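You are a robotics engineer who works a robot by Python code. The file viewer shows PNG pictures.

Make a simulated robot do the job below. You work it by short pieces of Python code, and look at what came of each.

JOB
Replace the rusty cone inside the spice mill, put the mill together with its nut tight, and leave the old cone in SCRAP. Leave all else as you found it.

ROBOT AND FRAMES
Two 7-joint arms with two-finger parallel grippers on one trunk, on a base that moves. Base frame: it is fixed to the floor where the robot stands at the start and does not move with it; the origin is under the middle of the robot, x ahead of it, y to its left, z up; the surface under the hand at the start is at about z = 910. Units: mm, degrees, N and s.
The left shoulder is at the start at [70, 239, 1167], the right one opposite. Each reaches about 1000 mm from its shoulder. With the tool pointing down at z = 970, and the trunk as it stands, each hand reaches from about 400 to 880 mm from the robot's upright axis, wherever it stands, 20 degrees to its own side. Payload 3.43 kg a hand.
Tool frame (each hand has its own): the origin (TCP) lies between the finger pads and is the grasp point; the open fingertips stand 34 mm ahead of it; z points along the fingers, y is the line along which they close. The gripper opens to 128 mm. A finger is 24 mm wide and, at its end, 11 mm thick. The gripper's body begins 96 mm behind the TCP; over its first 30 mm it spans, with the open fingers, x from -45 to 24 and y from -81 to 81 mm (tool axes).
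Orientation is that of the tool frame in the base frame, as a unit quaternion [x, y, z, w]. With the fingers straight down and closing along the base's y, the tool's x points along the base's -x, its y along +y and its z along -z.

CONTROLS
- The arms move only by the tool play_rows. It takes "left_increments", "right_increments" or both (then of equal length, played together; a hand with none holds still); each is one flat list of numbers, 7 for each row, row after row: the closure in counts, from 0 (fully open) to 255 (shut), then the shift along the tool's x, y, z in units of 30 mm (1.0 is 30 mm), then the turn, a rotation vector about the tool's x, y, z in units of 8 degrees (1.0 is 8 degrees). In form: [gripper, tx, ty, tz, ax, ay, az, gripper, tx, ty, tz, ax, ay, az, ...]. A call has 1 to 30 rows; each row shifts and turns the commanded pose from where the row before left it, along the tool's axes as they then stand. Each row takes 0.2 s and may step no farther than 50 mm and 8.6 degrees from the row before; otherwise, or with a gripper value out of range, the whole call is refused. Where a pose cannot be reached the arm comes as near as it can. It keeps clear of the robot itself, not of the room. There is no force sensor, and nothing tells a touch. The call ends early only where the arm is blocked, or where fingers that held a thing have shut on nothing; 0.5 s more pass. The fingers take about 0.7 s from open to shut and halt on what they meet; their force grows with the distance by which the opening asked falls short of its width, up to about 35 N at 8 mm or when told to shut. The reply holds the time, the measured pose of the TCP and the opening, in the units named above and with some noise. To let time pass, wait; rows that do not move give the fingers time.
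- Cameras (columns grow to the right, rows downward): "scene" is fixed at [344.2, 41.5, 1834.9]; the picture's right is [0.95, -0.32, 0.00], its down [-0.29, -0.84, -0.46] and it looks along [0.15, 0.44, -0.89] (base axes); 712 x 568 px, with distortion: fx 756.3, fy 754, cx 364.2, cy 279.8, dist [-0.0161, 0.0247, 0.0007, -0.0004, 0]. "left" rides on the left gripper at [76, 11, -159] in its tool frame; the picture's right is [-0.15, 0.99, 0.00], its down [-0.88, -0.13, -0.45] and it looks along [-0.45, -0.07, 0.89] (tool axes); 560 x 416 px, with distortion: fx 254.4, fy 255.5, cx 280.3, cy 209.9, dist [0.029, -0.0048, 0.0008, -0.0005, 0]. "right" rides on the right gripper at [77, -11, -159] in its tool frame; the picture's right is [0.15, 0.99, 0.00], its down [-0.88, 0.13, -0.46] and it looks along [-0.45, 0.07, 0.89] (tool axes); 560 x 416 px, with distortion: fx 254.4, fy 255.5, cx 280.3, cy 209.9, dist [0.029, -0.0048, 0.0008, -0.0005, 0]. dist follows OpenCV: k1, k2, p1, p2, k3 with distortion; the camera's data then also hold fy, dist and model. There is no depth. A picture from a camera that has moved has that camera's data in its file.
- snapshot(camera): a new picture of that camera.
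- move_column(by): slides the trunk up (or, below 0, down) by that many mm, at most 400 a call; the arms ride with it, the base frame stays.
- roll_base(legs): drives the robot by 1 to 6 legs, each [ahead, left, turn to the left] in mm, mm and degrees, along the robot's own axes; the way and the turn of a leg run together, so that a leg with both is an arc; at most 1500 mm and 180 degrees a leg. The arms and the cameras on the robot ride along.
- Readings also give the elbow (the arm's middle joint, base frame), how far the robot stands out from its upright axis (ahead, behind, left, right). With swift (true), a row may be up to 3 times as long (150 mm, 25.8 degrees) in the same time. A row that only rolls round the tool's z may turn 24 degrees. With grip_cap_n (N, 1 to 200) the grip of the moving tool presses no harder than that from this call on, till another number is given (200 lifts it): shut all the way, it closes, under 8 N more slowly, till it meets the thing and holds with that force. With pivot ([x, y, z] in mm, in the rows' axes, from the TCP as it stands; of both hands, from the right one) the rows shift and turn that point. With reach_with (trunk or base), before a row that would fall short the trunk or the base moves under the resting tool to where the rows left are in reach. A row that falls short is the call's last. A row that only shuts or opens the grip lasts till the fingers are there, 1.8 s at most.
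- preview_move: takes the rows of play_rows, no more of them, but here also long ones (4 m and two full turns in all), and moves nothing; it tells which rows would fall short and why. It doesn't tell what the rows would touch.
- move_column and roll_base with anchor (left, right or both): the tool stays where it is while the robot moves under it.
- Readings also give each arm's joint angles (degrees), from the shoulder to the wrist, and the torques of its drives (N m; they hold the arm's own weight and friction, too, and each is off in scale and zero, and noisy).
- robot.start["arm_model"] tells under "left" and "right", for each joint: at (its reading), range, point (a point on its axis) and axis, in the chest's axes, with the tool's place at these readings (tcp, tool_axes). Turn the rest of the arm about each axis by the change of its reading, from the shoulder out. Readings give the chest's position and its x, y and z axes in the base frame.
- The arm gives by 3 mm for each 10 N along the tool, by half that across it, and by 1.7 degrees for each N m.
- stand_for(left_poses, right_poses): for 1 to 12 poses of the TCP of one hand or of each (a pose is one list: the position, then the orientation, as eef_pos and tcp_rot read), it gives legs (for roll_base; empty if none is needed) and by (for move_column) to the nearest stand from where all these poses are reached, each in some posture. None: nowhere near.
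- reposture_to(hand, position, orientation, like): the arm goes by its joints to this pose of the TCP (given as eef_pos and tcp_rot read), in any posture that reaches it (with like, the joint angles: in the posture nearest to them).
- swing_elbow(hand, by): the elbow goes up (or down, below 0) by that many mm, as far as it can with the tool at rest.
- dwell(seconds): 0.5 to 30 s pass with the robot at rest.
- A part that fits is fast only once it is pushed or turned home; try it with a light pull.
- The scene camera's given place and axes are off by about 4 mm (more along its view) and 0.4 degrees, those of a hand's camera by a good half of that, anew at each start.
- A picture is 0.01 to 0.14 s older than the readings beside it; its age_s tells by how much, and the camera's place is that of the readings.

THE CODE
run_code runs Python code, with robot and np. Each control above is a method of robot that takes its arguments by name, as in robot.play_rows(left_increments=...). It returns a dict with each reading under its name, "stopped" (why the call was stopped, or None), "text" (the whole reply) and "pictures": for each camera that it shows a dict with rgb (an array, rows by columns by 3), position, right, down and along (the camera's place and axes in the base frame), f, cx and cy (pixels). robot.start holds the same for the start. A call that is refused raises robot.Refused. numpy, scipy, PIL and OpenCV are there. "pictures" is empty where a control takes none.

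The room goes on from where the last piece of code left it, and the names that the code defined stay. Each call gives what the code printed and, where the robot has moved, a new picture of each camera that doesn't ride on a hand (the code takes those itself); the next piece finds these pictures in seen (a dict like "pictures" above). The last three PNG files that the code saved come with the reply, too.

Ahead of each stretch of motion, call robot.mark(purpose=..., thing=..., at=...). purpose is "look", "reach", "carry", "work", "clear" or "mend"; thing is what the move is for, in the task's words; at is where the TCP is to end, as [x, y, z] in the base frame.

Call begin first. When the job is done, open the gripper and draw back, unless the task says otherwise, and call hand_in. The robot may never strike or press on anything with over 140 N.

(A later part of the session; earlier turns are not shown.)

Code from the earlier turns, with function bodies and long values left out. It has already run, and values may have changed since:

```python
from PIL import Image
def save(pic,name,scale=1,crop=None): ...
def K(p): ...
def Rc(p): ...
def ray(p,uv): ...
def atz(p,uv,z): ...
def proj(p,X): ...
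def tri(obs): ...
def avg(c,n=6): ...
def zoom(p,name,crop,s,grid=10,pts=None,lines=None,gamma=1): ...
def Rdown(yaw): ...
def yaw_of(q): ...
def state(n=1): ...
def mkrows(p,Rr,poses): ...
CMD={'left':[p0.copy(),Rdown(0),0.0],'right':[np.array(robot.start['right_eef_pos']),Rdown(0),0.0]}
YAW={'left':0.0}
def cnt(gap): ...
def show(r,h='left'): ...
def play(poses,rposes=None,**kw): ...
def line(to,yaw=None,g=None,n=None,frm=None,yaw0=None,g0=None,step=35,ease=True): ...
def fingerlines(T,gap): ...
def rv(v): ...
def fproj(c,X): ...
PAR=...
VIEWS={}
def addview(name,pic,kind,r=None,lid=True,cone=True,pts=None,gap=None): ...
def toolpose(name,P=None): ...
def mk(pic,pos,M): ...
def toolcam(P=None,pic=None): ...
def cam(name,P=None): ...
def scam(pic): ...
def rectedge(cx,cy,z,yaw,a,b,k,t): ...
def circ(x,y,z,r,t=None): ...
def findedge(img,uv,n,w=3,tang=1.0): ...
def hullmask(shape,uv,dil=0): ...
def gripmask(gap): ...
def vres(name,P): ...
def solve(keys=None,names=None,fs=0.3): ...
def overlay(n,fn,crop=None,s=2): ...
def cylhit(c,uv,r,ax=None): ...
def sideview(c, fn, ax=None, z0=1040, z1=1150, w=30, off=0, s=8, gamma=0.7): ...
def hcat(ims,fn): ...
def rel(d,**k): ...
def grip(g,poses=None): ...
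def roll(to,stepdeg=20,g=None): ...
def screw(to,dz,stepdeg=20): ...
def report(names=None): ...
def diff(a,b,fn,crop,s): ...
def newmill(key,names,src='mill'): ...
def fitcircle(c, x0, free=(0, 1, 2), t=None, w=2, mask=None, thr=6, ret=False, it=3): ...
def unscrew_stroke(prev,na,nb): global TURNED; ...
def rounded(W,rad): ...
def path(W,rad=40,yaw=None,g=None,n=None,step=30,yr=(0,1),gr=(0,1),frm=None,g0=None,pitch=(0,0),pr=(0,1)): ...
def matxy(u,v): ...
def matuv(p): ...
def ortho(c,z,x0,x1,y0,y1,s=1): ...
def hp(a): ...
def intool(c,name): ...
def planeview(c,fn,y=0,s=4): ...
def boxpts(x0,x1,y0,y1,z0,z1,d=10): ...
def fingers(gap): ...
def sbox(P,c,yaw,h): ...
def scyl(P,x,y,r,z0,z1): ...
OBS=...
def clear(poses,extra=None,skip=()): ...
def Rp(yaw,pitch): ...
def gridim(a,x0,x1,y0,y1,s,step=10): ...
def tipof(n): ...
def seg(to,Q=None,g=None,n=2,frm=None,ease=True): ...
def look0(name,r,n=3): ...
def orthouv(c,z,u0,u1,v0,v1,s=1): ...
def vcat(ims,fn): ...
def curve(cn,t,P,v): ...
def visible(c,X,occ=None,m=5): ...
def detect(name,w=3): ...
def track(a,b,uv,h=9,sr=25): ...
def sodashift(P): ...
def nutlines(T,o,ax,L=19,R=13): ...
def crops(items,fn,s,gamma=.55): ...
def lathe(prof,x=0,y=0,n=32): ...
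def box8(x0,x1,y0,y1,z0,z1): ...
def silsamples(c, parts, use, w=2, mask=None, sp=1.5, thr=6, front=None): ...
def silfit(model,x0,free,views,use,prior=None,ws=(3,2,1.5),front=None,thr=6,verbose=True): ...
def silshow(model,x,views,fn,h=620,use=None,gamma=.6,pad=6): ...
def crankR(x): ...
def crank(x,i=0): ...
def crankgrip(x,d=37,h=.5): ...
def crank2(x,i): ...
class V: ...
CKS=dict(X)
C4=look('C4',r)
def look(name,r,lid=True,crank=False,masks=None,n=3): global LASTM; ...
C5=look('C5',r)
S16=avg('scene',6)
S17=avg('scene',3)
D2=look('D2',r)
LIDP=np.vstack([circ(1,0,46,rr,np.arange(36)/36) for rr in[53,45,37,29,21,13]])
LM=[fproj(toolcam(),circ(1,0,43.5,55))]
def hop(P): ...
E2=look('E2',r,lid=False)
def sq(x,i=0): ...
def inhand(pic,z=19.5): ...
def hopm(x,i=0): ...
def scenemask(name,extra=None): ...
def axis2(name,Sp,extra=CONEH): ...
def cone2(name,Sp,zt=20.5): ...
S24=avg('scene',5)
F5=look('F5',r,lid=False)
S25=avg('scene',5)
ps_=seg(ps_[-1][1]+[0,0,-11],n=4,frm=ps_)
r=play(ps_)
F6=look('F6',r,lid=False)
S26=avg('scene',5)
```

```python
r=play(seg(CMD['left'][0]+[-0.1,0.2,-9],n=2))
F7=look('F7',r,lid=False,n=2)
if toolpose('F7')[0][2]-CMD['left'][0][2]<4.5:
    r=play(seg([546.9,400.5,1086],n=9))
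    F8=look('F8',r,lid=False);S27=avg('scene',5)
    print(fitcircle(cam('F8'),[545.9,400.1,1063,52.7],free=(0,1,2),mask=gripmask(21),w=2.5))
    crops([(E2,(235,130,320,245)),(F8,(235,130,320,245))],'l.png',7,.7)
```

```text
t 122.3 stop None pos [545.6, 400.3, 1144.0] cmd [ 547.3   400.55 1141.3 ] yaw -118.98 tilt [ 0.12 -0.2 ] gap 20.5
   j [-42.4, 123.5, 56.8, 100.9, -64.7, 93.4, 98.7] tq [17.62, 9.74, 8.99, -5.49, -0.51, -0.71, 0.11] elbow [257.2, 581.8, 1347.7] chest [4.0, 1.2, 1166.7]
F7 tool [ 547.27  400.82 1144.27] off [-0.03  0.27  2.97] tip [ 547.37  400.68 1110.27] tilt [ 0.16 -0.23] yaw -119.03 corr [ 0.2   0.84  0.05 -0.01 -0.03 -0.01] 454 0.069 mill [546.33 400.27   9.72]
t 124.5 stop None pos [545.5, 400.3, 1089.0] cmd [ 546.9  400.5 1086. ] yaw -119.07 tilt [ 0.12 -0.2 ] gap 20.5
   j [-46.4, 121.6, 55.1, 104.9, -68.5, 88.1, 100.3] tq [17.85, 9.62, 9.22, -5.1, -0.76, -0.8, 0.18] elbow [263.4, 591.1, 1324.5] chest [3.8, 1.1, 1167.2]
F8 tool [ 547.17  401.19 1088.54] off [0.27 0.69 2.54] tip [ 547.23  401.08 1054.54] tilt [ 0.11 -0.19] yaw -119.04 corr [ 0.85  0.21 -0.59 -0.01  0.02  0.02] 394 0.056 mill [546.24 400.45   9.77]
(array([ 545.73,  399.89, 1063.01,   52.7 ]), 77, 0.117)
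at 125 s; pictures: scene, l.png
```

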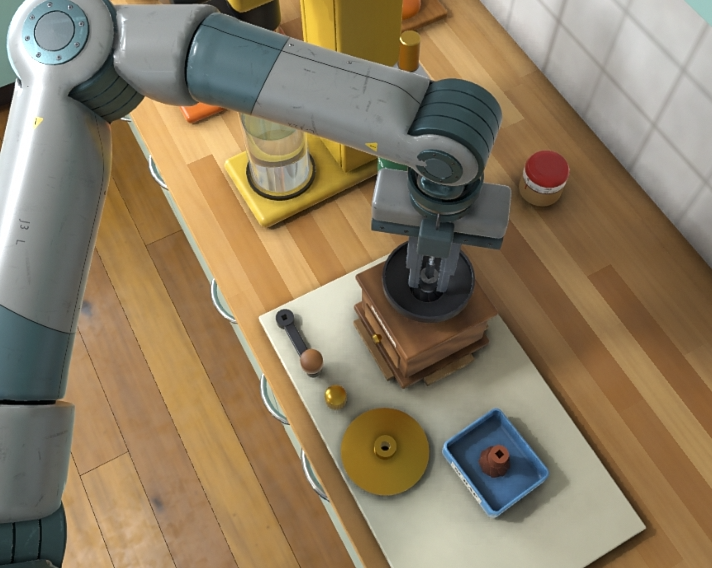

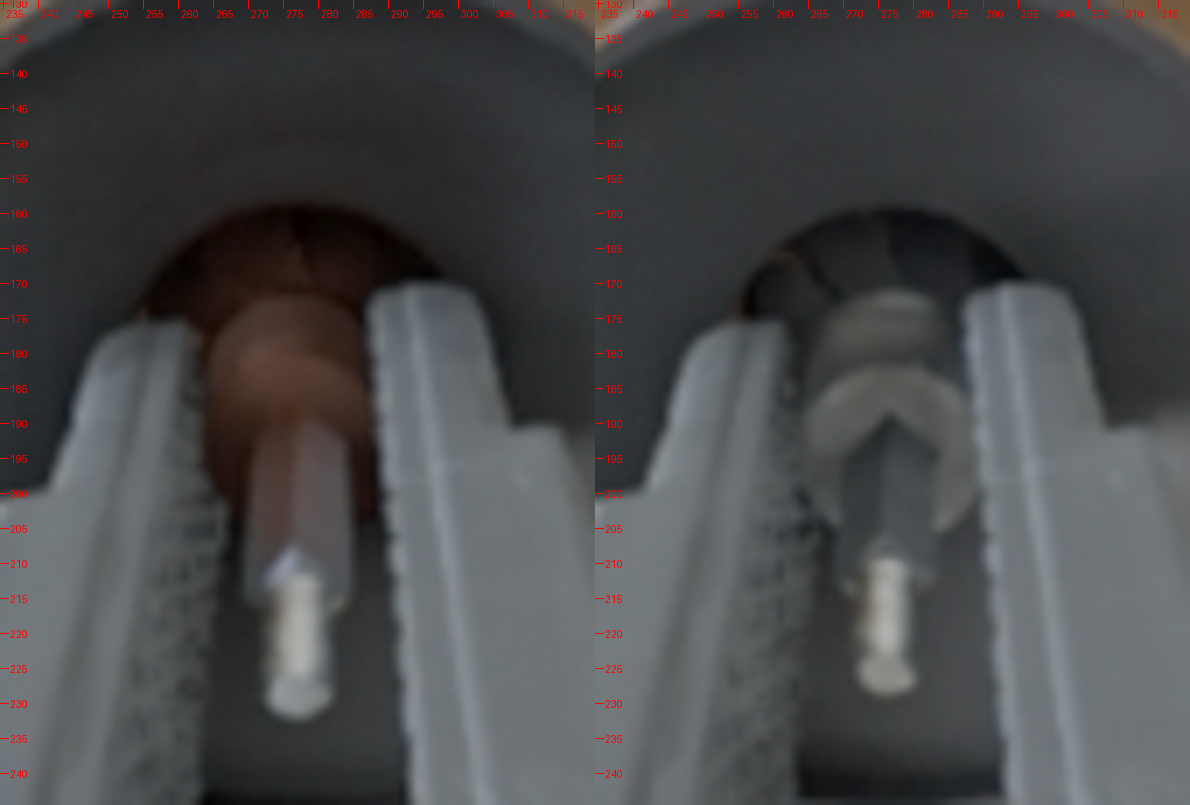

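```python
robot.mark(purpose='work',thing='new cone',at=[546.8,400.8,1083])
r=play(seg(CMD['left'][0]+[-0.3,0,-8.5],n=3))
F9=look('F9',r,lid=False);S28=avg('scene',5);sodashift(S28)
print('top',fitcircle(cam('F9'),[545.9,400.1,1062,10.5],free=(0,1),t=np.linspace(0.02,.32,20),w=1.5,thr=3))
crops([(F8,(235,130,320,245)),(F9,(235,130,320,245))],'l.png',7,.7)
```

```text
t 125.4 stop None pos [544.8, 401.4, 1083.2] cmd [ 546.6  400.5 1077.5] yaw -119.07 tilt [ 0.37 -0.18] gap 20.5
   j [-46.5, 121.4, 54.7, 105.5, -69.1, 87.4, 100.6] tq [13.9, 9.1, 6.42, -2.48, 0.53, -0.29, 0.09] elbow [263.9, 587.6, 1320.8] chest [3.8, 1.1, 1167.4]
F9 tool [ 546.89  401.29 1082.87] off [0.29 0.79 5.37] tip [ 547.07  401.22 1048.87] tilt [ 0.3  -0.12] yaw -119.03 corr [ 0.97  0.44 -0.39  0.05  0.05  0.07] 390 0.065 mill [546.24 400.51   9.78]
column foot [ 5.75 -1.5 ] 0.97 [523.4  670.53 928.  ] [ 8.73 -0.18  0.  ]
water [6.  0.5] 0.98 [ 425.36  664.91 1052.  ] [ 7.06 -3.28  0.  ]
neck [ 3.5  11.75] 0.6 [ 432.39  687.65 1178.  ] [ -0.93 -18.68   0.  ]
lever [ 6.  14.5] 0.58 [ 386.26  680.62 1230.  ] [  1.09 -22.63   0.  ]
co2 [0. 0.] 0.99 [ 581.69  584.47 1240.  ] [0. 0. 0.]
top (array([ 546.36,  400.23, 1062.  ,   10.5 ]), 19, 0.039)
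at 125 s; pictures: scene, l.png
```

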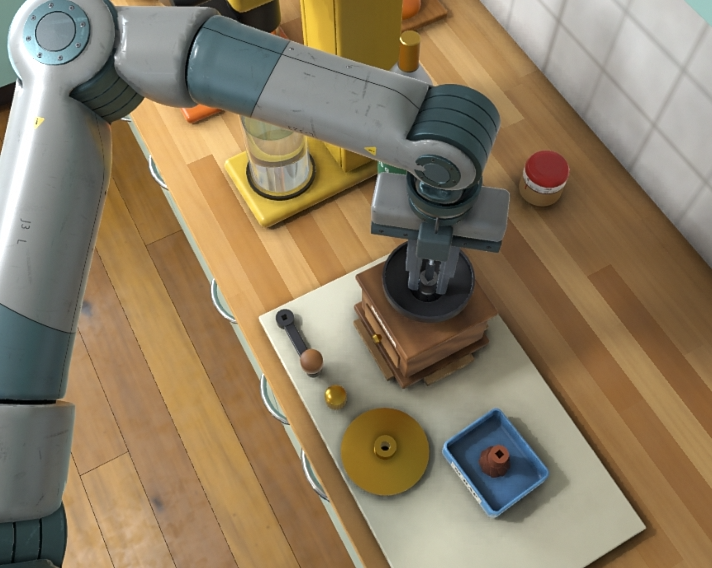

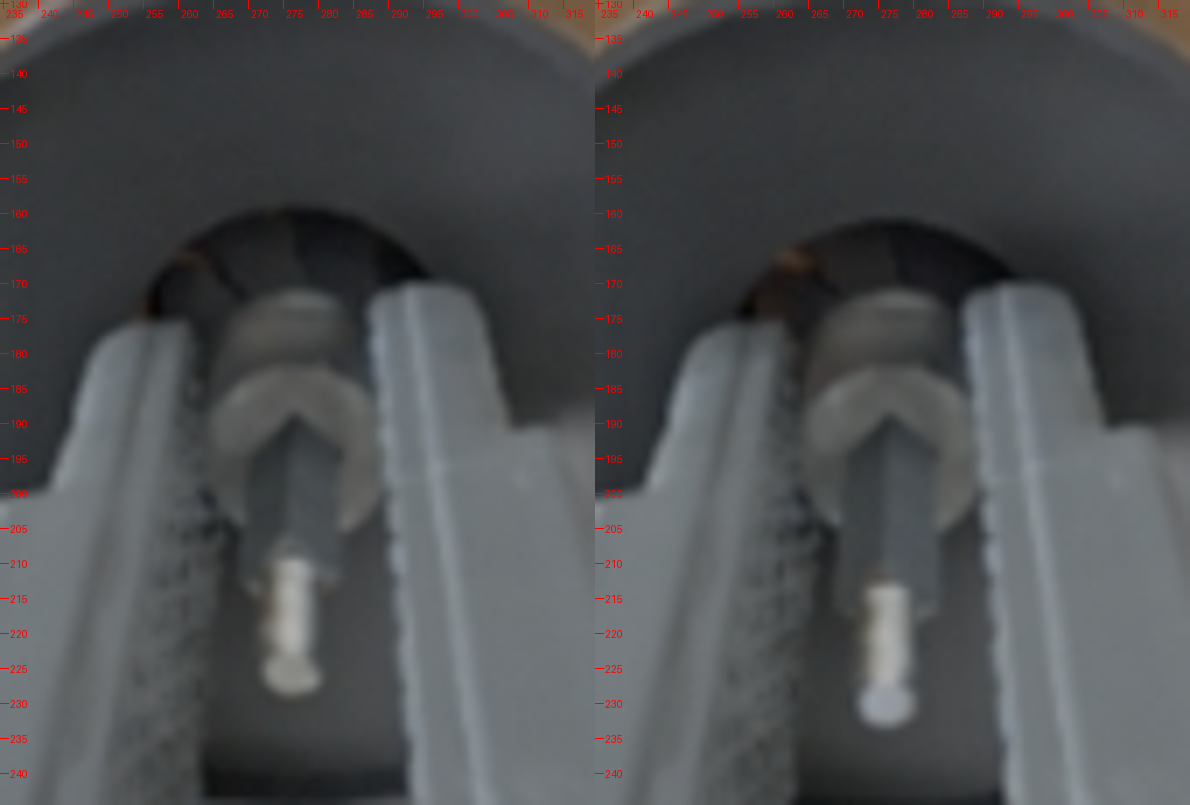

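```python
f=fitcircle(scam(S28),[445,257.5,930.8,53.08],free=(0,1),w=3);print(f);LIDXY=f[0][:2]
robot.mark(purpose='clear',thing='new cone',at=[546.6,400.5,1150])
ps_=grip(cnt(31),seg(CMD['left'][0]+[0,0,4],n=1))
ps_=seg(ps_[-1][1]+[0,0,8],n=1,frm=ps_);ps_=seg(ps_[-1][1]+[0,0,20],n=1,frm=ps_)
r=play(ps_)
robot.mark(purpose='reach',thing='lid',at=[*LIDXY,974.4])
p=CMD['left'][0];OBS.pop('newcone')
ps_=path([[p[0],p[1],1165],[*LIDXY,1150],[*LIDXY,989]],rad=[(30,60),(70,100)],g=cnt(40),gr=(.2,.6),step=29);clear(ps_)
r=play(ps_)
G1=look0('G1',r);S29=avg('scene',6)
print(fitcircle(toolcam(pic=G1),[0,0,59,53.08],mask=gripmask(40),w=4))
zoom(S29,'s.png',(375,230,485,330),9,gamma=.7);zoom(G1,'l.png',(200,100,360,260),5,gamma=.8)
c29=scam(S29)
print('neck top',fitcircle(c29,[545.9,400.1,1061.5,10.5],free=(0,2),t=np.linspace(.32,1.0,40),w=2))
print('throat',fitcircle(c29,[545.9,400.1,1039,20.35],free=(0,2),t=np.r_[np.linspace(.28,.5,20),np.linspace(.78,1.05,20)],w=2))
print('rim',fitcircle(c29,[545.9,400.1,1063,52.7],free=(0,2),t=np.linspace(-.1,.38,50),w=2))
```

```text
(array([445.96, 259.14, 930.8 ,  53.08]), 118, 0.177)
t 127.1 stop None pos [543.8, 399.3, 1111.1] cmd [ 546.6  400.5 1109.5] yaw -119.07 tilt [ 0.13 -0.45] gap 31.3
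   j [-44.9, 122.1, 56.3, 103.9, -67.1, 90.4, 100.2] tq [18.24, 10.02, 9.33, -4.72, 0.1, 0.08, 0.16] elbow [261.6, 591.0, 1332.1] chest [4.3, 2.1, 1165.5]
clear {'millbox': (67, 0), 'hopper': (30, 0), 'shaft': (10, 0), 'co2': (73, 0), 'tray': (35, 11), 'nut': (42, 11), 'knob': (82, 11), 'lid': (8, 11), 'oldcone': (82, 11)}
t 130.1 stop None pos [444.3, 259.3, 991.7] cmd [445.96 259.14 989.  ] yaw -119.07 tilt [-0.14 -0.21] gap 40.4
   j [-51.7, 129.5, 53.1, 132.8, -76.0, 70.4, 133.1] tq [16.93, 5.33, 7.45, -3.54, -0.08, -0.08, 0.1] elbow [311.0, 553.3, 1332.6] chest [4.2, 1.7, 1165.7]
G1 tool [445.15 258.91 991.41] off [-0.81 -0.24  2.41] tip [445.1  258.79 957.41]
(array([-0.96,  0.52, 60.75, 53.08]), 79, 0.076)
neck top (array([ 546.41,  400.1 , 1061.59,   10.5 ]), 40, 0.064)
throat (array([ 545.96,  400.1 , 1039.55,   20.35]), 20, 0.152)
rim (array([ 546.03,  400.1 , 1063.54,   52.7 ]), 41, 0.055)
at 130 s; pictures: scene, s.png, l.png
```

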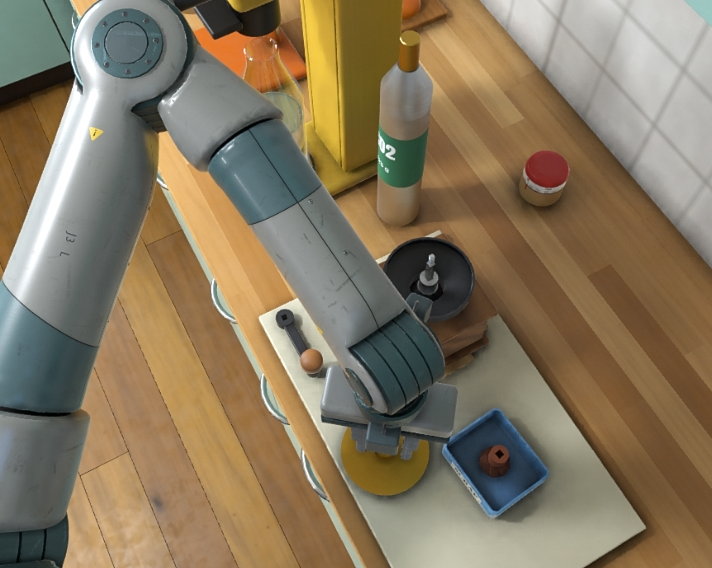

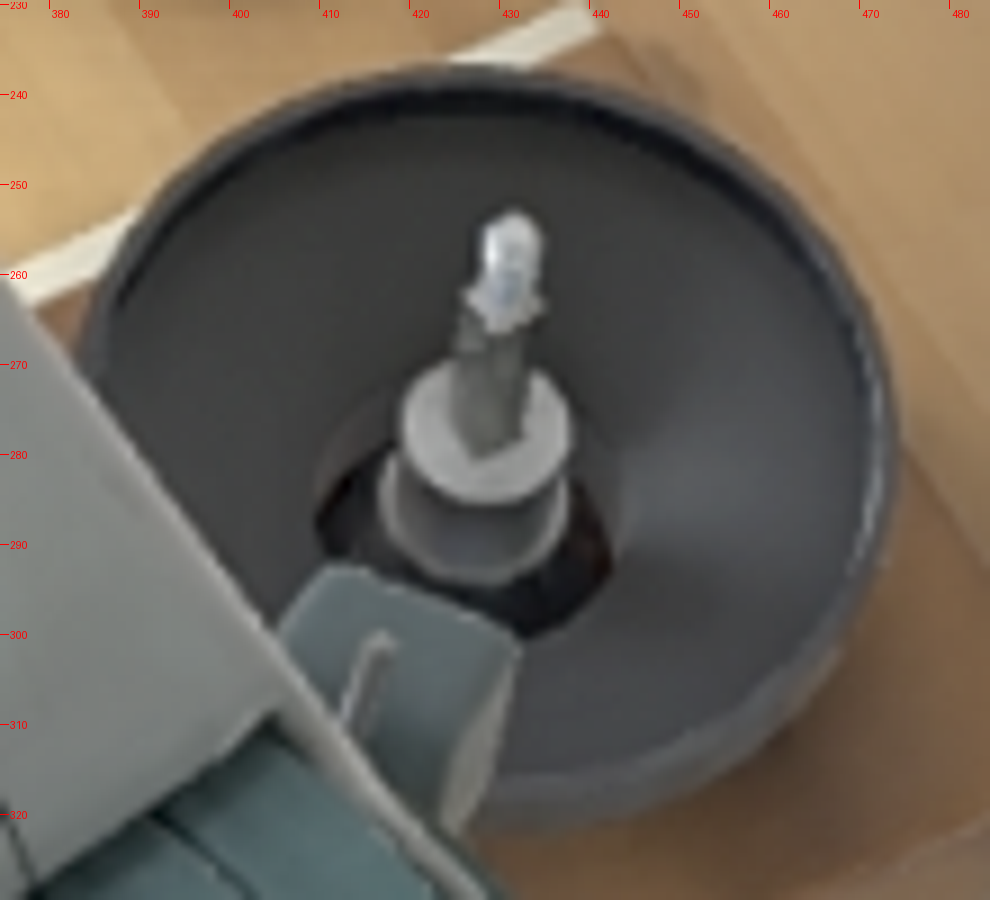

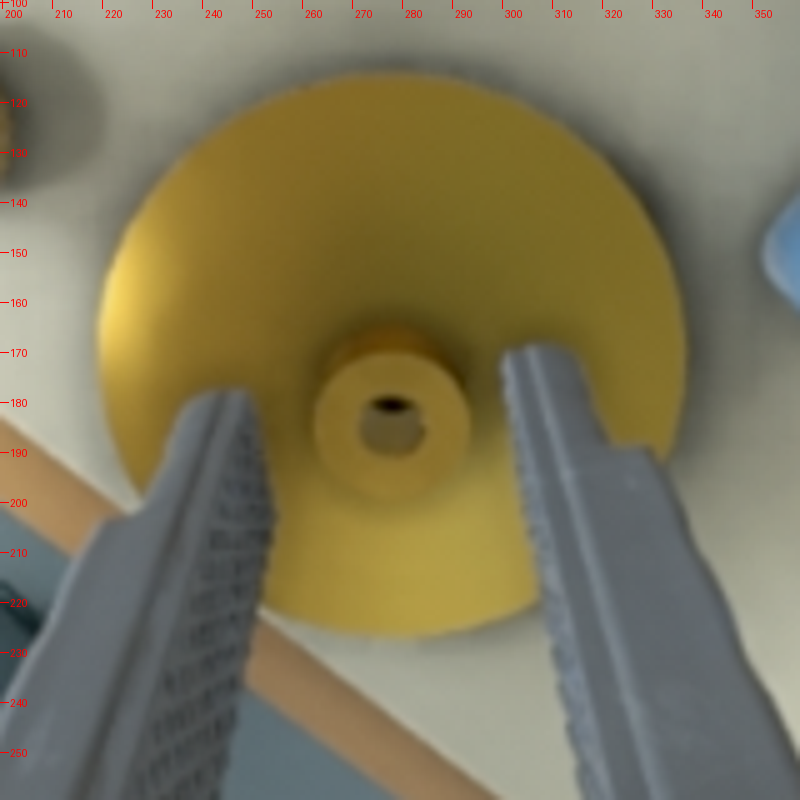

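```python
d=CMD['left'][1].apply([-0.96,0.7,0]);d[2]=-16.8
r=play(grip(255,seg(CMD['left'][0]+d,g=cnt(33),n=3)),grip_cap_n=22)
G2=look0('G2',r);f=fitcircle(toolcam(pic=G2),[0,0,43.7,53.08],mask=gripmask(25),w=3);print(f)
if 23<r['left_finger_gap']<26.5:
    robot.mark(purpose='carry',thing='lid',at=[546,400.1,1108])
    p=CMD['left'][0];OBS.pop('lid')
    ps_=path([[p[0],p[1],1190],[546,400,1190],[546,400,1168]],rad=[(85,70),(60,16)],step=27);clear(ps_,LIDP+[0,0,3])
    r=play(ps_)
    G3=look('G3',r,lid=False,masks=LM);S30=avg('scene',5)
    f=fitcircle(toolcam(pic=G3),f[0],mask=gripmask(25),w=3);print(f)
    def lidm(x,i=0): return {'rim':circ(x['x'],x['y'],x['z'],x['r'],np.arange(96)/96),'bore':circ(x['x'],x['y'],x['z']+x['dz'],x['rb'],np.arange(24)/24)}
    def lid2(name,Sp):
        p,Rm=toolpose(name);q=p+Rm@f[0][:3];vs=[(cam(name),gripmask(VIEWS[name]['gap'])),(scam(Sp),scenemask(name))]
        x=silfit(lidm,dict(x=q[0],y=q[1],z=q[2],r=53.08,dz=21,rb=5.7),['x','y','z','r'],vs,['rim'],ws=(2,1.2),front={'rim':[]})
        silfit(lidm,x,['x','y','dz','rb'],vs,['bore'],ws=(1.5,1.2),front={'bore':[]},thr=4);return x
    lid2('G3',S30)
    zoom(S30,'s.png',(370,180,500,330),6,gamma=.7)
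```

```text
t 131.5 stop None pos [444.3, 257.7, 974.1] cmd [446.11 257.96 972.2 ] yaw -118.92 tilt [ 0.12 -0.2 ] gap 25.2
   j [-52.3, 130.4, 50.6, 133.2, -78.3, 67.6, 134.0] tq [16.43, 5.89, 6.86, -3.6, -0.05, -0.27, 0.19] elbow [317.7, 546.8, 1332.0] chest [3.8, 1.6, 1165.5]
G2 tool [444.84 257.54 974.2 ] off [-1.27 -0.42  2.  ] tip [444.91 257.4  940.2 ]
(array([-0.11, -0.34, 43.82, 53.08]), 80, 0.151)
clear {'millbox': (28, 3), 'hopper': (53, 13), 'shaft': (9, 13), 'tray': (14, 0), 'nut': (21, 1), 'knob': (67, 0), 'oldcone': (59, 0)}
t 135.0 stop None pos [543.9, 399.7, 1166.6] cmd [ 546.  400. 1168.] yaw -119.07 tilt [ 0.21 -0.14] gap 24.9
   j [-40.3, 124.5, 56.7, 99.3, -63.0, 95.4, 98.1] tq [17.58, 9.94, 8.8, -5.37, -0.07, -0.12, 0.07] elbow [254.6, 581.2, 1356.6] chest [4.2, 2.0, 1165.6]
G3 tool [ 545.26  400.17 1166.87] off [-0.74  0.17 -1.13] tip [ 545.36  400.11 1132.87] tilt [ 0.17 -0.1 ] yaw -119.00 corr [ 0.49  0.5   0.12 -0.01 -0.02  0.05] 459 0.067 mill [547.03 400.41   9.74]
(array([ 0.27, -0.42, 43.73, 53.08]), 80, 0.11)
x=545.32(0.04) y=400.58(0.03) z=1123.49(0.10) r=53.02(0.03) | n 326 med 0.16
x=545.74(0.10) y=400.46(0.10) dz=21.34(0.22) rb=5.68(0.07) | n 51 med 0.20
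at 135 s; pictures: scene, s.png
```

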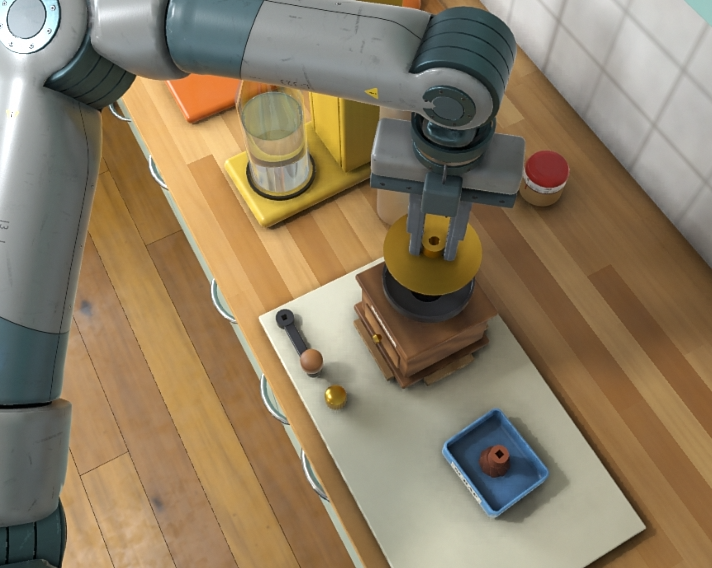

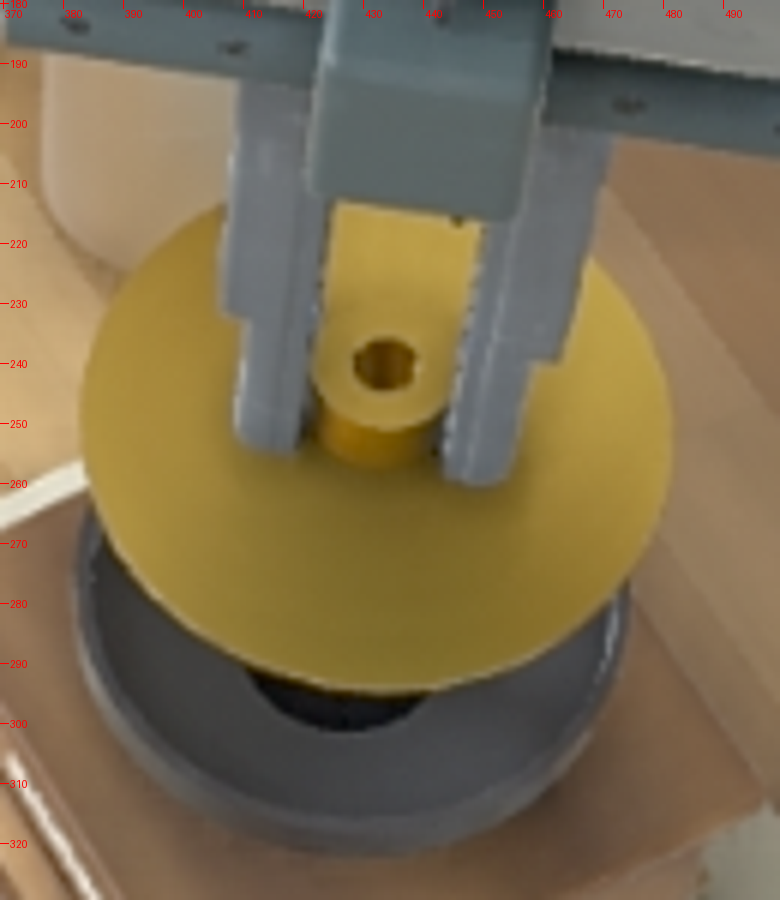

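```python
r=play(seg(CMD['left'][0]+[0.6,-0.4,-28],n=5))
G4=look('G4',r,lid=False,masks=LM);S31=avg('scene',4);x=lid2('G4',S31)
e=np.array([546.0-x['x']-0.15,400.2-x['y']]);print(e)
if np.abs(e).max()<2.5:
    ps_=seg(CMD['left'][0]+[*e,-2],n=1);ps_=seg(ps_[-1][1]+[0,0,-15],n=4,frm=ps_)
    r=play(ps_)
    G5=look('G5',r,lid=False,masks=LM);S32=avg('scene',4);x=lid2('G5',S32)
    zoom(G5,'l.png',(200,100,360,260),5,gamma=.8)
```

```text
t 136.4 stop None pos [546.4, 400.0, 1139.9] cmd [ 546.6  399.6 1140. ] yaw -119.07 tilt [ 0.06 -0.1 ] gap 24.9
   j [-41.7, 123.8, 55.3, 101.3, -64.4, 92.5, 98.7] tq [17.61, 10.04, 8.86, -4.78, -0.06, -0.11, 0.07] elbow [257.3, 580.1, 1349.8] chest [4.3, 2.2, 1165.6]
G4 tool [ 547.56  400.02 1140.7 ] off [0.96 0.42 0.7 ] tip [ 547.6   399.95 1106.7 ] tilt [ 0.07 -0.11] yaw -118.97 corr [ 0.3   0.37  0.53 -0.    0.    0.1 ] 446 0.065 mill [546.56 400.39   9.75]
x=547.49(0.03) y=400.36(0.03) z=1097.26(0.10) r=53.00(0.03) | n 321 med 0.12
x=547.81(0.09) y=400.43(0.09) dz=21.19(0.22) rb=5.37(0.06) | n 48 med 0.11
[-1.64 -0.16]
t 137.8 stop None pos [544.2, 399.6, 1123.0] cmd [ 544.96  399.44 1123.  ] yaw -119.07 tilt [ 0.12 -0.2 ] gap 24.9
   j [-42.3, 123.0, 54.3, 103.0, -65.4, 90.7, 99.3] tq [17.29, 9.38, 8.67, -4.49, -0.07, 0.21, 0.17] elbow [252.5, 580.6, 1342.8] chest [4.5, 2.0, 1165.6]
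G5 tool [ 545.49  400.11 1124.24] off [0.53 0.67 1.24] tip [ 545.57  400.04 1090.24] tilt [ 0.13 -0.12] yaw -118.98 corr [ 0.59  0.83  0.47  0.04 -0.02  0.06] 434 0.063 mill [546.86 400.47   9.8 ]
x=545.49(0.03) y=400.44(0.04) z=1080.90(0.10) r=52.97(0.03) | n 318 med 0.12
x=546.03(0.13) y=400.09(0.13) dz=22.56(0.33) rb=5.97(0.09) | n 40 med 0.27
at 138 s; pictures: scene, l.png
```

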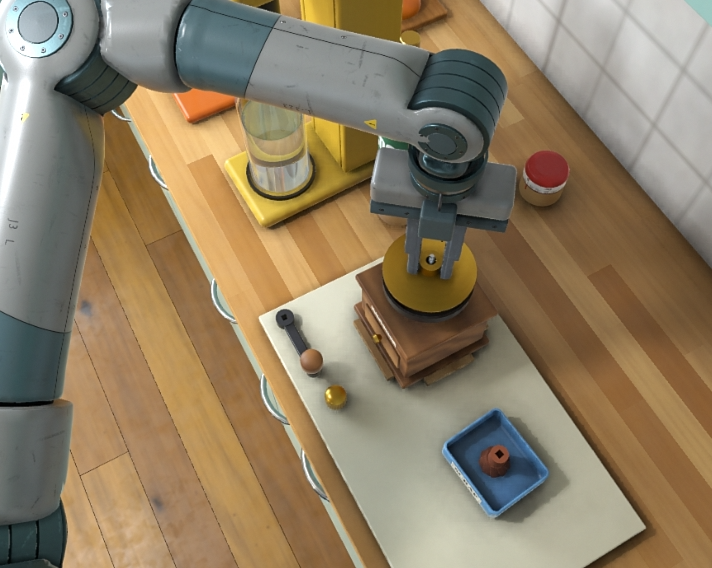

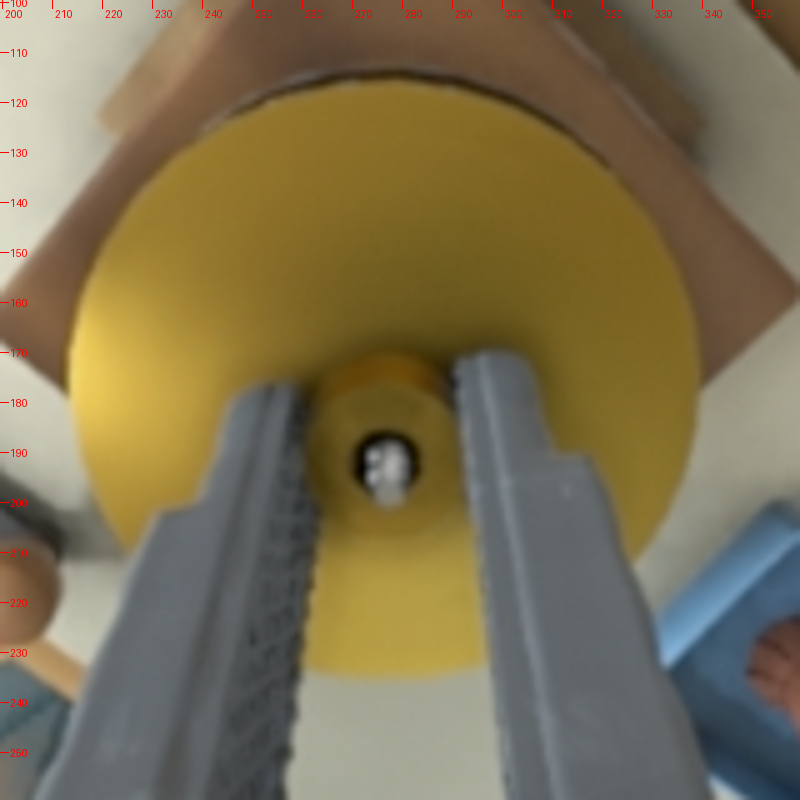

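```python
robot.mark(purpose='work',thing='lid',at=[546,400.1,1107.7])
r=play(seg([545.25,399.3,1103.3],n=5))
G6=look('G6',r);S33=avg('scene',4);x=lid2('G6',S33)
print('before removal');f_=f;f=(np.array([-1.5,0,60]),);lid2('D1',S17);f=f_
vs=[(scam(S33),None),(cam('C7'),gripmask(28)),(cam('D4'),None)]
CM=dict(CKS);CM.update(stud=0,x=381.5,y=463.5,z=925.3,yaw=-80.1,droop=0,roll=0)
CM=silfit(crank,CM,['x','y','z','yaw'],vs[:2],['hub','boss','arm','knob'])
print(crankgrip(CM)[0])
crops([(D2,(200,100,360,260)),(G6,(200,100,360,260))],'l.png',4,.8)
```

```text
t 139.3 stop None pos [543.5, 399.3, 1107.7] cmd [ 545.25  399.3  1103.3 ] yaw -119.07 tilt [ 0.16 -0.04] gap 24.9
   j [-43.8, 122.5, 54.4, 104.3, -66.8, 89.4, 100.1] tq [14.06, 9.2, 7.16, -2.94, 0.63, -0.18, 0.19] elbow [258.5, 586.9, 1331.2] chest [3.3, 0.7, 1165.6]
G6 tool [ 545.15  399.45 1107.73] off [-0.1   0.15  4.43] tip [ 545.23  399.46 1073.73] tilt [0.14 0.03] yaw -119.03 corr [ 0.55  0.81 -0.64  0.05  0.04  0.08] 463 0.072 mill [546.01 400.36   9.81]
x=544.96(0.04) y=399.76(0.04) z=1064.59(0.11) r=52.97(0.03) | n 306 med 0.13
x=545.41(0.10) y=399.98(0.11) dz=20.93(0.31) rb=5.53(0.08) | n 42 med 0.13
before removal
x=545.33(0.04) y=399.22(0.04) z=1064.59(0.11) r=52.96(0.03) | n 282 med 0.12
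x=545.40(0.10) y=399.36(0.11) dz=21.03(0.30) rb=5.59(0.08) | n 45 med 0.12
x=381.77(0.06) y=463.49(0.08) z=925.29(0.22) yaw=-80.16(0.08) | n 256 med 0.34
[388.1  427.03 959.79]
at 139 s; pictures: scene, l.png
```

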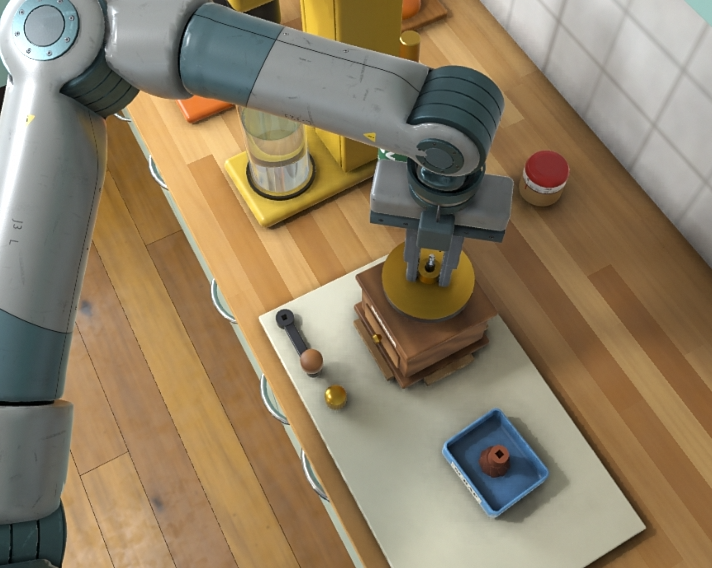

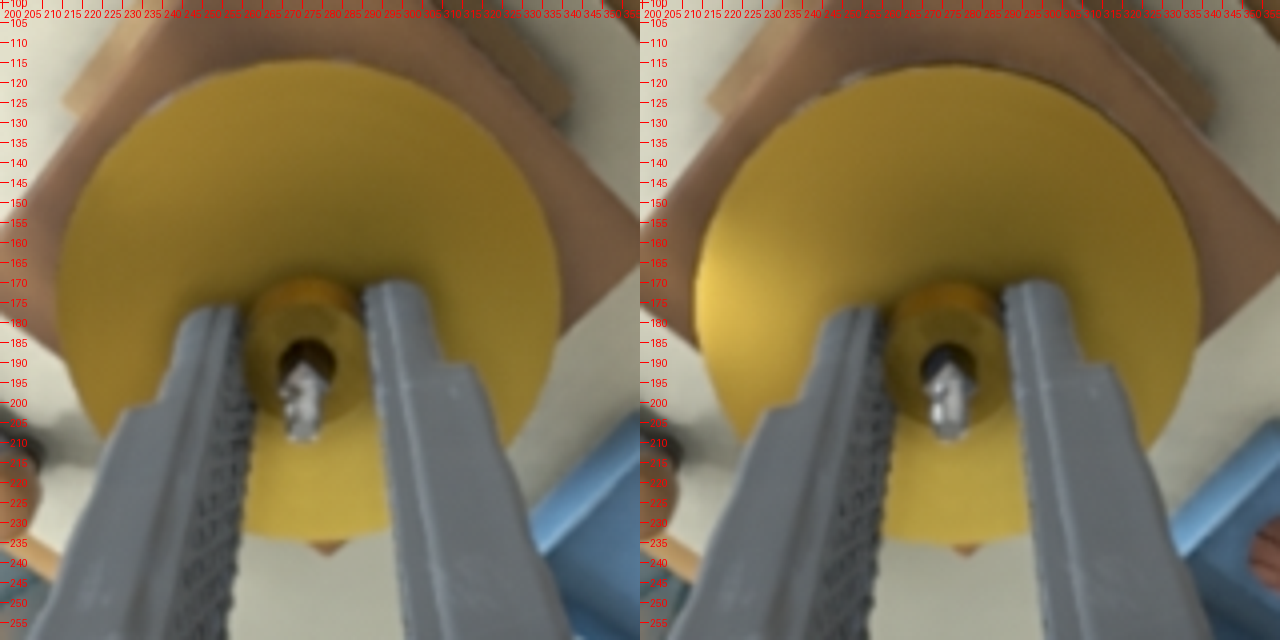

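```python
robot.mark(purpose='clear',thing='lid',at=[545.3,399.3,1160])
ps_=grip(cnt(38),seg(CMD['left'][0]+[0,0,3.5],n=1))
ps_=seg(ps_[-1][1]+[0,0,10],n=1,frm=ps_);ps_=seg(ps_[-1][1]+[0,0,24],n=1,frm=ps_)
r=play(ps_)
OBS['hopper']=lambda P:scyl(P,546,400,54,1018,1068)
OBS['shaft']=lambda P:np.minimum(scyl(P,546,400,12.7,1060,1085.5),scyl(P,546,400,5,1060,1113))
pg,Qc=crankgrip(CM,h=1.2)
robot.mark(purpose='reach',thing='crank',at=[float(x) for x in pg])
p=CMD['left'][0]
ps_=path([[p[0],p[1],1178],[pg[0],pg[1],1160],[pg[0],pg[1],975]],rad=[(22,50),(70,90)],yaw=279.85,yr=(.1,.7),g=cnt(28),gr=(.3,.7),step=29);clear(ps_)
r=play(ps_)
H1=look('H1',r);S34=avg('scene',8)
x=silfit(crank,CM,['x','y','yaw'],[(cam('H1'),gripmask(28))],['hub','arm','knob']);print(crankgrip(x,h=1.2)[0]);CM1=x
zoom(H1,'l.png',(220,100,340,280),5,gamma=.8);crops([(S16,(410,245,450,290)),(S34,(410,245,450,290))],'s.png',16,.7)
```

```text
t 140.8 stop None pos [544.2, 400.2, 1142.8] cmd [ 545.25  399.3  1140.8 ] yaw -119.17 tilt [ 0.16 -0.04] gap 38.0
   j [-40.8, 123.7, 54.7, 101.5, -64.2, 92.6, 98.5] tq [17.97, 10.66, 8.91, -5.14, 0.08, 0.07, 0.09] elbow [253.8, 583.2, 1351.9] chest [3.7, 0.6, 1165.4]
clear {'millbox': (49, 11), 'hopper': (21, 11), 'shaft': (14, 0), 'co2': (88, 0), 'nut': (66, 11), 'knob': (19, 9)}
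t 143.8 stop None pos [387.0, 424.8, 973.4] cmd [388.1  427.03 975.  ] yaw -80.51 tilt [ 0.1  -0.24] gap 28.2
   j [-35.5, 98.6, 39.8, 134.4, -82.4, 87.7, 149.2] tq [9.76, 13.31, 7.83, -2.01, -0.08, -0.1, 0.1] elbow [140.6, 662.7, 1219.5] chest [3.0, 0.9, 1166.1]
H1 tool [388.08 425.62 975.21] off [-0.01 -1.4   0.21] tip [388.18 425.54 941.21] tilt [ 0.16 -0.15] yaw -80.42 corr [ 0.09  0.02  0.1   0.01 -0.01  0.03] 29 0.124 mill [546.01 400.36   9.81]
x=381.88(0.08) y=463.48(0.10) yaw=-80.22(0.10) | n 145 med 0.24
[388.16 427.01 960.49]
at 144 s; pictures: scene, l.png, s.png
```

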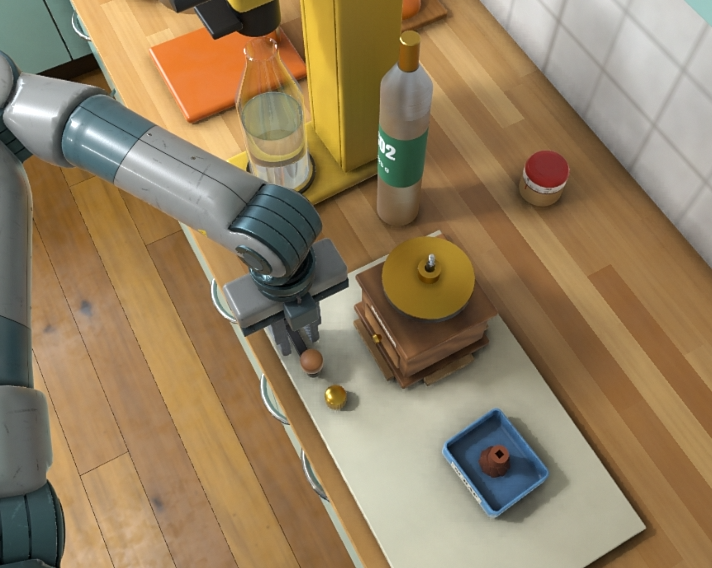

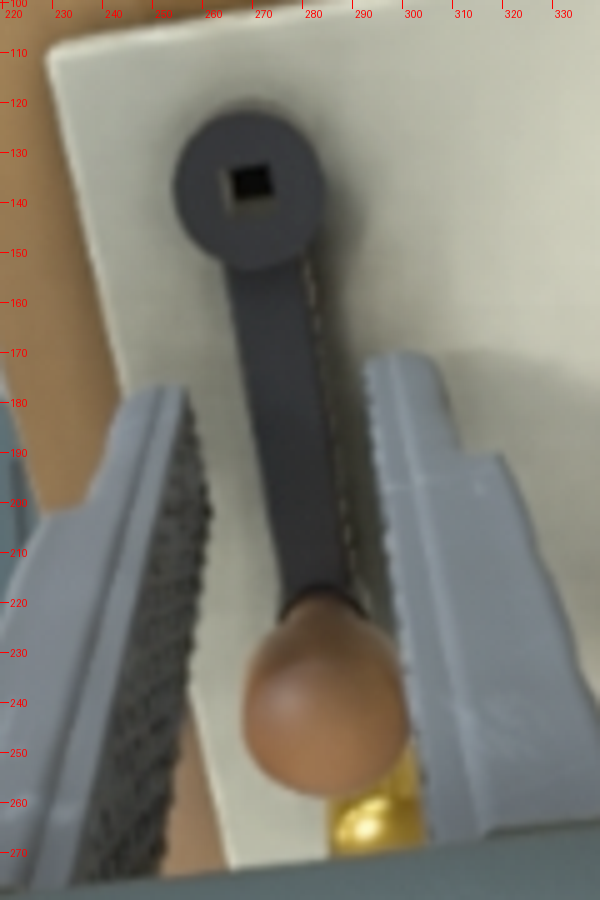

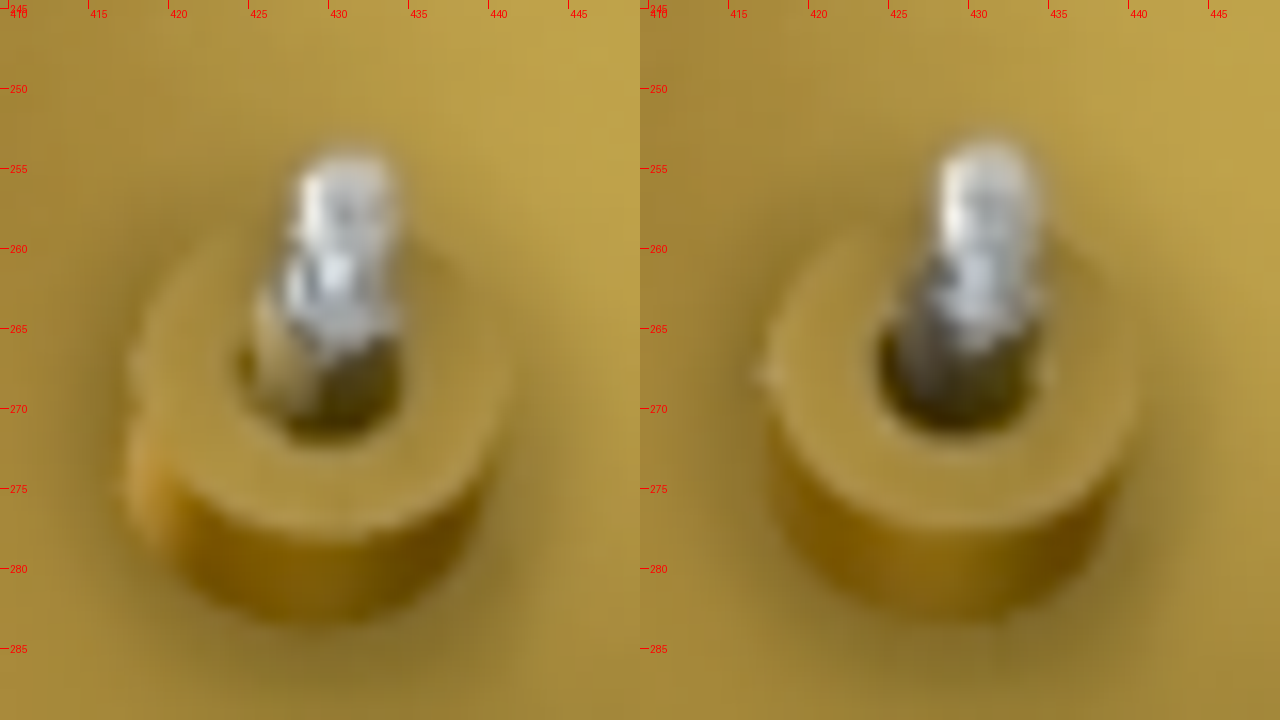

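```python
r=play(grip(255,seg(CMD['left'][0]+[0,1.0,-15.2],g=cnt(22),n=3)),grip_cap_n=25)
H2=look('H2',r)
def hubinhand(pic,z): return fitcircle(toolcam(pic=pic),[37,0,z,12],free=(0,1,3),t=np.r_[np.linspace(-.4,-.1,20),np.linspace(.1,.4,20)],w=2.5)
print(hubinhand(C5,23),hubinhand(H2,toolpose('H2')[0][2]-935.8))
if 12<r['left_finger_gap']<15:
    robot.mark(purpose='carry',thing='crank',at=[552,364,1121])
    p=CMD['left'][0];OBS.pop('knob')
    CRP=np.vstack([circ(37,0,36,12),circ(-43,0,36,9),circ(-43,0,0,15)])
    ps_=path([[p[0],p[1],1180],[552,363.7,1180],[552,363.7,1155]],rad=[(90,70),(60,18)],step=27);clear(ps_,CRP)
    r=play(ps_)
    CMK=[fproj(toolcam(),lathe([(13,24),(13,36)],37)),fproj(toolcam(),box8(-60,37,-8,8,25,33))]
    H3=look('H3',r,masks=CMK);S35=avg('scene',5)
    print(hubinhand(H3,25))
    crops([(C4,(235,100,315,190)),(H3,(235,100,315,190))],'l.png',9,.7)
```

```text
t 145.7 stop None pos [387.4, 428.4, 960.7] cmd [388.1  428.03 959.8 ] yaw -80.34 tilt [-0.09  0.07] gap 13.2
   j [-36.9, 98.6, 38.4, 134.4, -84.4, 86.1, 149.1] tq [10.07, 13.59, 7.85, -2.09, -0.01, 0.16, 0.17] elbow [140.5, 661.1, 1219.0] chest [3.0, 0.8, 1166.1]
H2 tool [388.63 428.3  960.41] off [0.53 0.27 0.61] tip [388.62 428.36 926.41] tilt [-0.02  0.1 ] yaw -80.41 corr [ 0.39  0.07  0.09  0.   -0.02 -0.04] 26 0.076 mill [546.01 400.36   9.81]
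(array([36.82, -0.18, 23.  , 11.88]), 40, 0.054) (array([37.3 , -0.01, 24.61, 11.82]), 37, 0.053)
clear {'millbox': (45, 0), 'hopper': (21, 0), 'shaft': (9, 14), 'nut': (27, 0)}
t 149.2 stop None pos [550.0, 365.2, 1155.8] cmd [ 552.   363.7 1155. ] yaw -80.34 tilt [ 0.1  -0.24] gap 13.2
   j [-39.2, 128.7, 52.9, 101.1, -60.5, 90.0, 139.4] tq [18.1, 9.05, 8.53, -5.38, -0.06, -0.1, 0.17] elbow [268.8, 558.6, 1379.2] chest [3.7, 0.6, 1165.9]
H3 tool [ 551.06  365.65 1156.81] off [-0.94  1.95  1.81] tip [ 551.13  365.57 1122.81] tilt [ 0.11 -0.13] yaw -80.28 corr [0.69 0.73 0.68 0.   0.04 0.06] 427 0.104 mill [545.65 399.8    9.23]
(array([37.19, -0.12, 25.  , 11.78]), 40, 0.083)
at 149 s; pictures: scene, l.png
```

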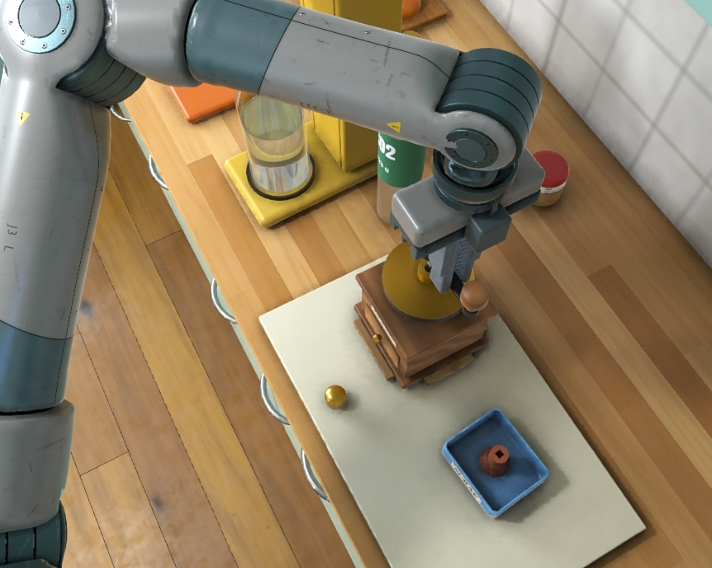

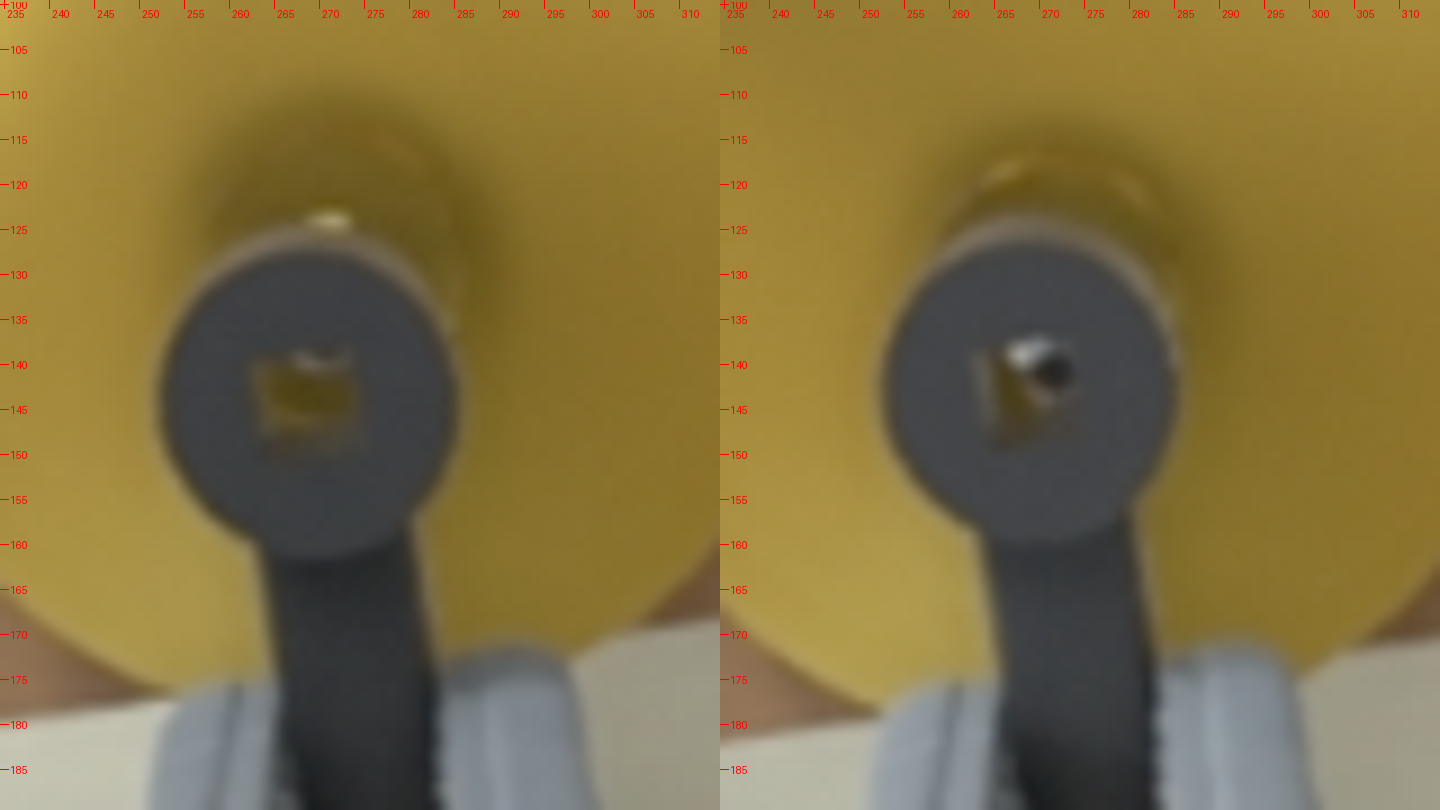

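```python
print('stud C2',atz(cam('C2'),(268.6,144.0),1112.5),PAR['mC2'],'C3',atz(cam('C3'),(268.0,145.3),1112.5),PAR['mC3'],'H3',atz(cam('H3'),(271.3,140.6),1112.5))
def hubw(name,z=35.3): p,Rm=toolpose(name);return p+Rm@[37.25,-0.08,z]
print('hub',hubw('H3'))
STUD=np.array([545.85,400.0])
e=STUD-hubw('H3')[:2]
ps_=seg(CMD['left'][0]+[*e,-6.5],n=3)
r=play(ps_)
H4=look('H4',r,masks=CMK);print('hub',hubw('H4'))
def hubshow(names,fn):
    ims=[]
    for n in names:
        c=cam(n);zoom(VIEWS[n]['pic'],'tmp.png',(248,120,290,165),16,5,gamma=.7,lines=[fproj(c,circ(*STUD,1112.5,2.85))]+[fproj(toolcam(),np.vstack([rectedge(37.25,-.08,z,0,3.95,3.95,k%4,np.array([0.])) for k in range(5)])) for z in[24.8]]);ims.append(Image.open('tmp.png').copy())
    import os;os.remove('tmp.png');hcat(ims,fn)
hubshow(['H3','H4'],'l.png')
```

```text
stud C2 [ 546.15  400.02 1112.5 ] [546.1  399.77   9.97] C3 [ 545.56  399.97 1112.5 ] [545.58 399.63   9.99] H3 [ 545.97  400.24 1112.5 ]
hub [ 544.76  402.27 1121.41]
t 150.2 stop None pos [551.1, 362.2, 1148.7] cmd [ 553.09  361.43 1148.5 ] yaw -80.34 tilt [ 0.09 -0.07] gap 13.2
   j [-39.8, 128.8, 52.5, 101.7, -60.9, 89.0, 139.8] tq [18.12, 8.9, 8.65, -5.22, -0.04, -0.11, 0.18] elbow [268.7, 559.2, 1375.4] chest [4.9, 1.4, 1166.3]
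H4 tool [ 552.25  363.24 1148.4 ] off [-0.84  1.81 -0.1 ] tip [ 552.27  363.22 1114.4 ] tilt [ 0.05 -0.03] yaw -80.31 corr [ 0.95  0.86 -0.49  0.04 -0.03  0.05] 415 0.111 mill [545.52 399.56   9.01]
hub [ 545.93  399.93 1113.08]
at 150 s; pictures: scene, l.png
```

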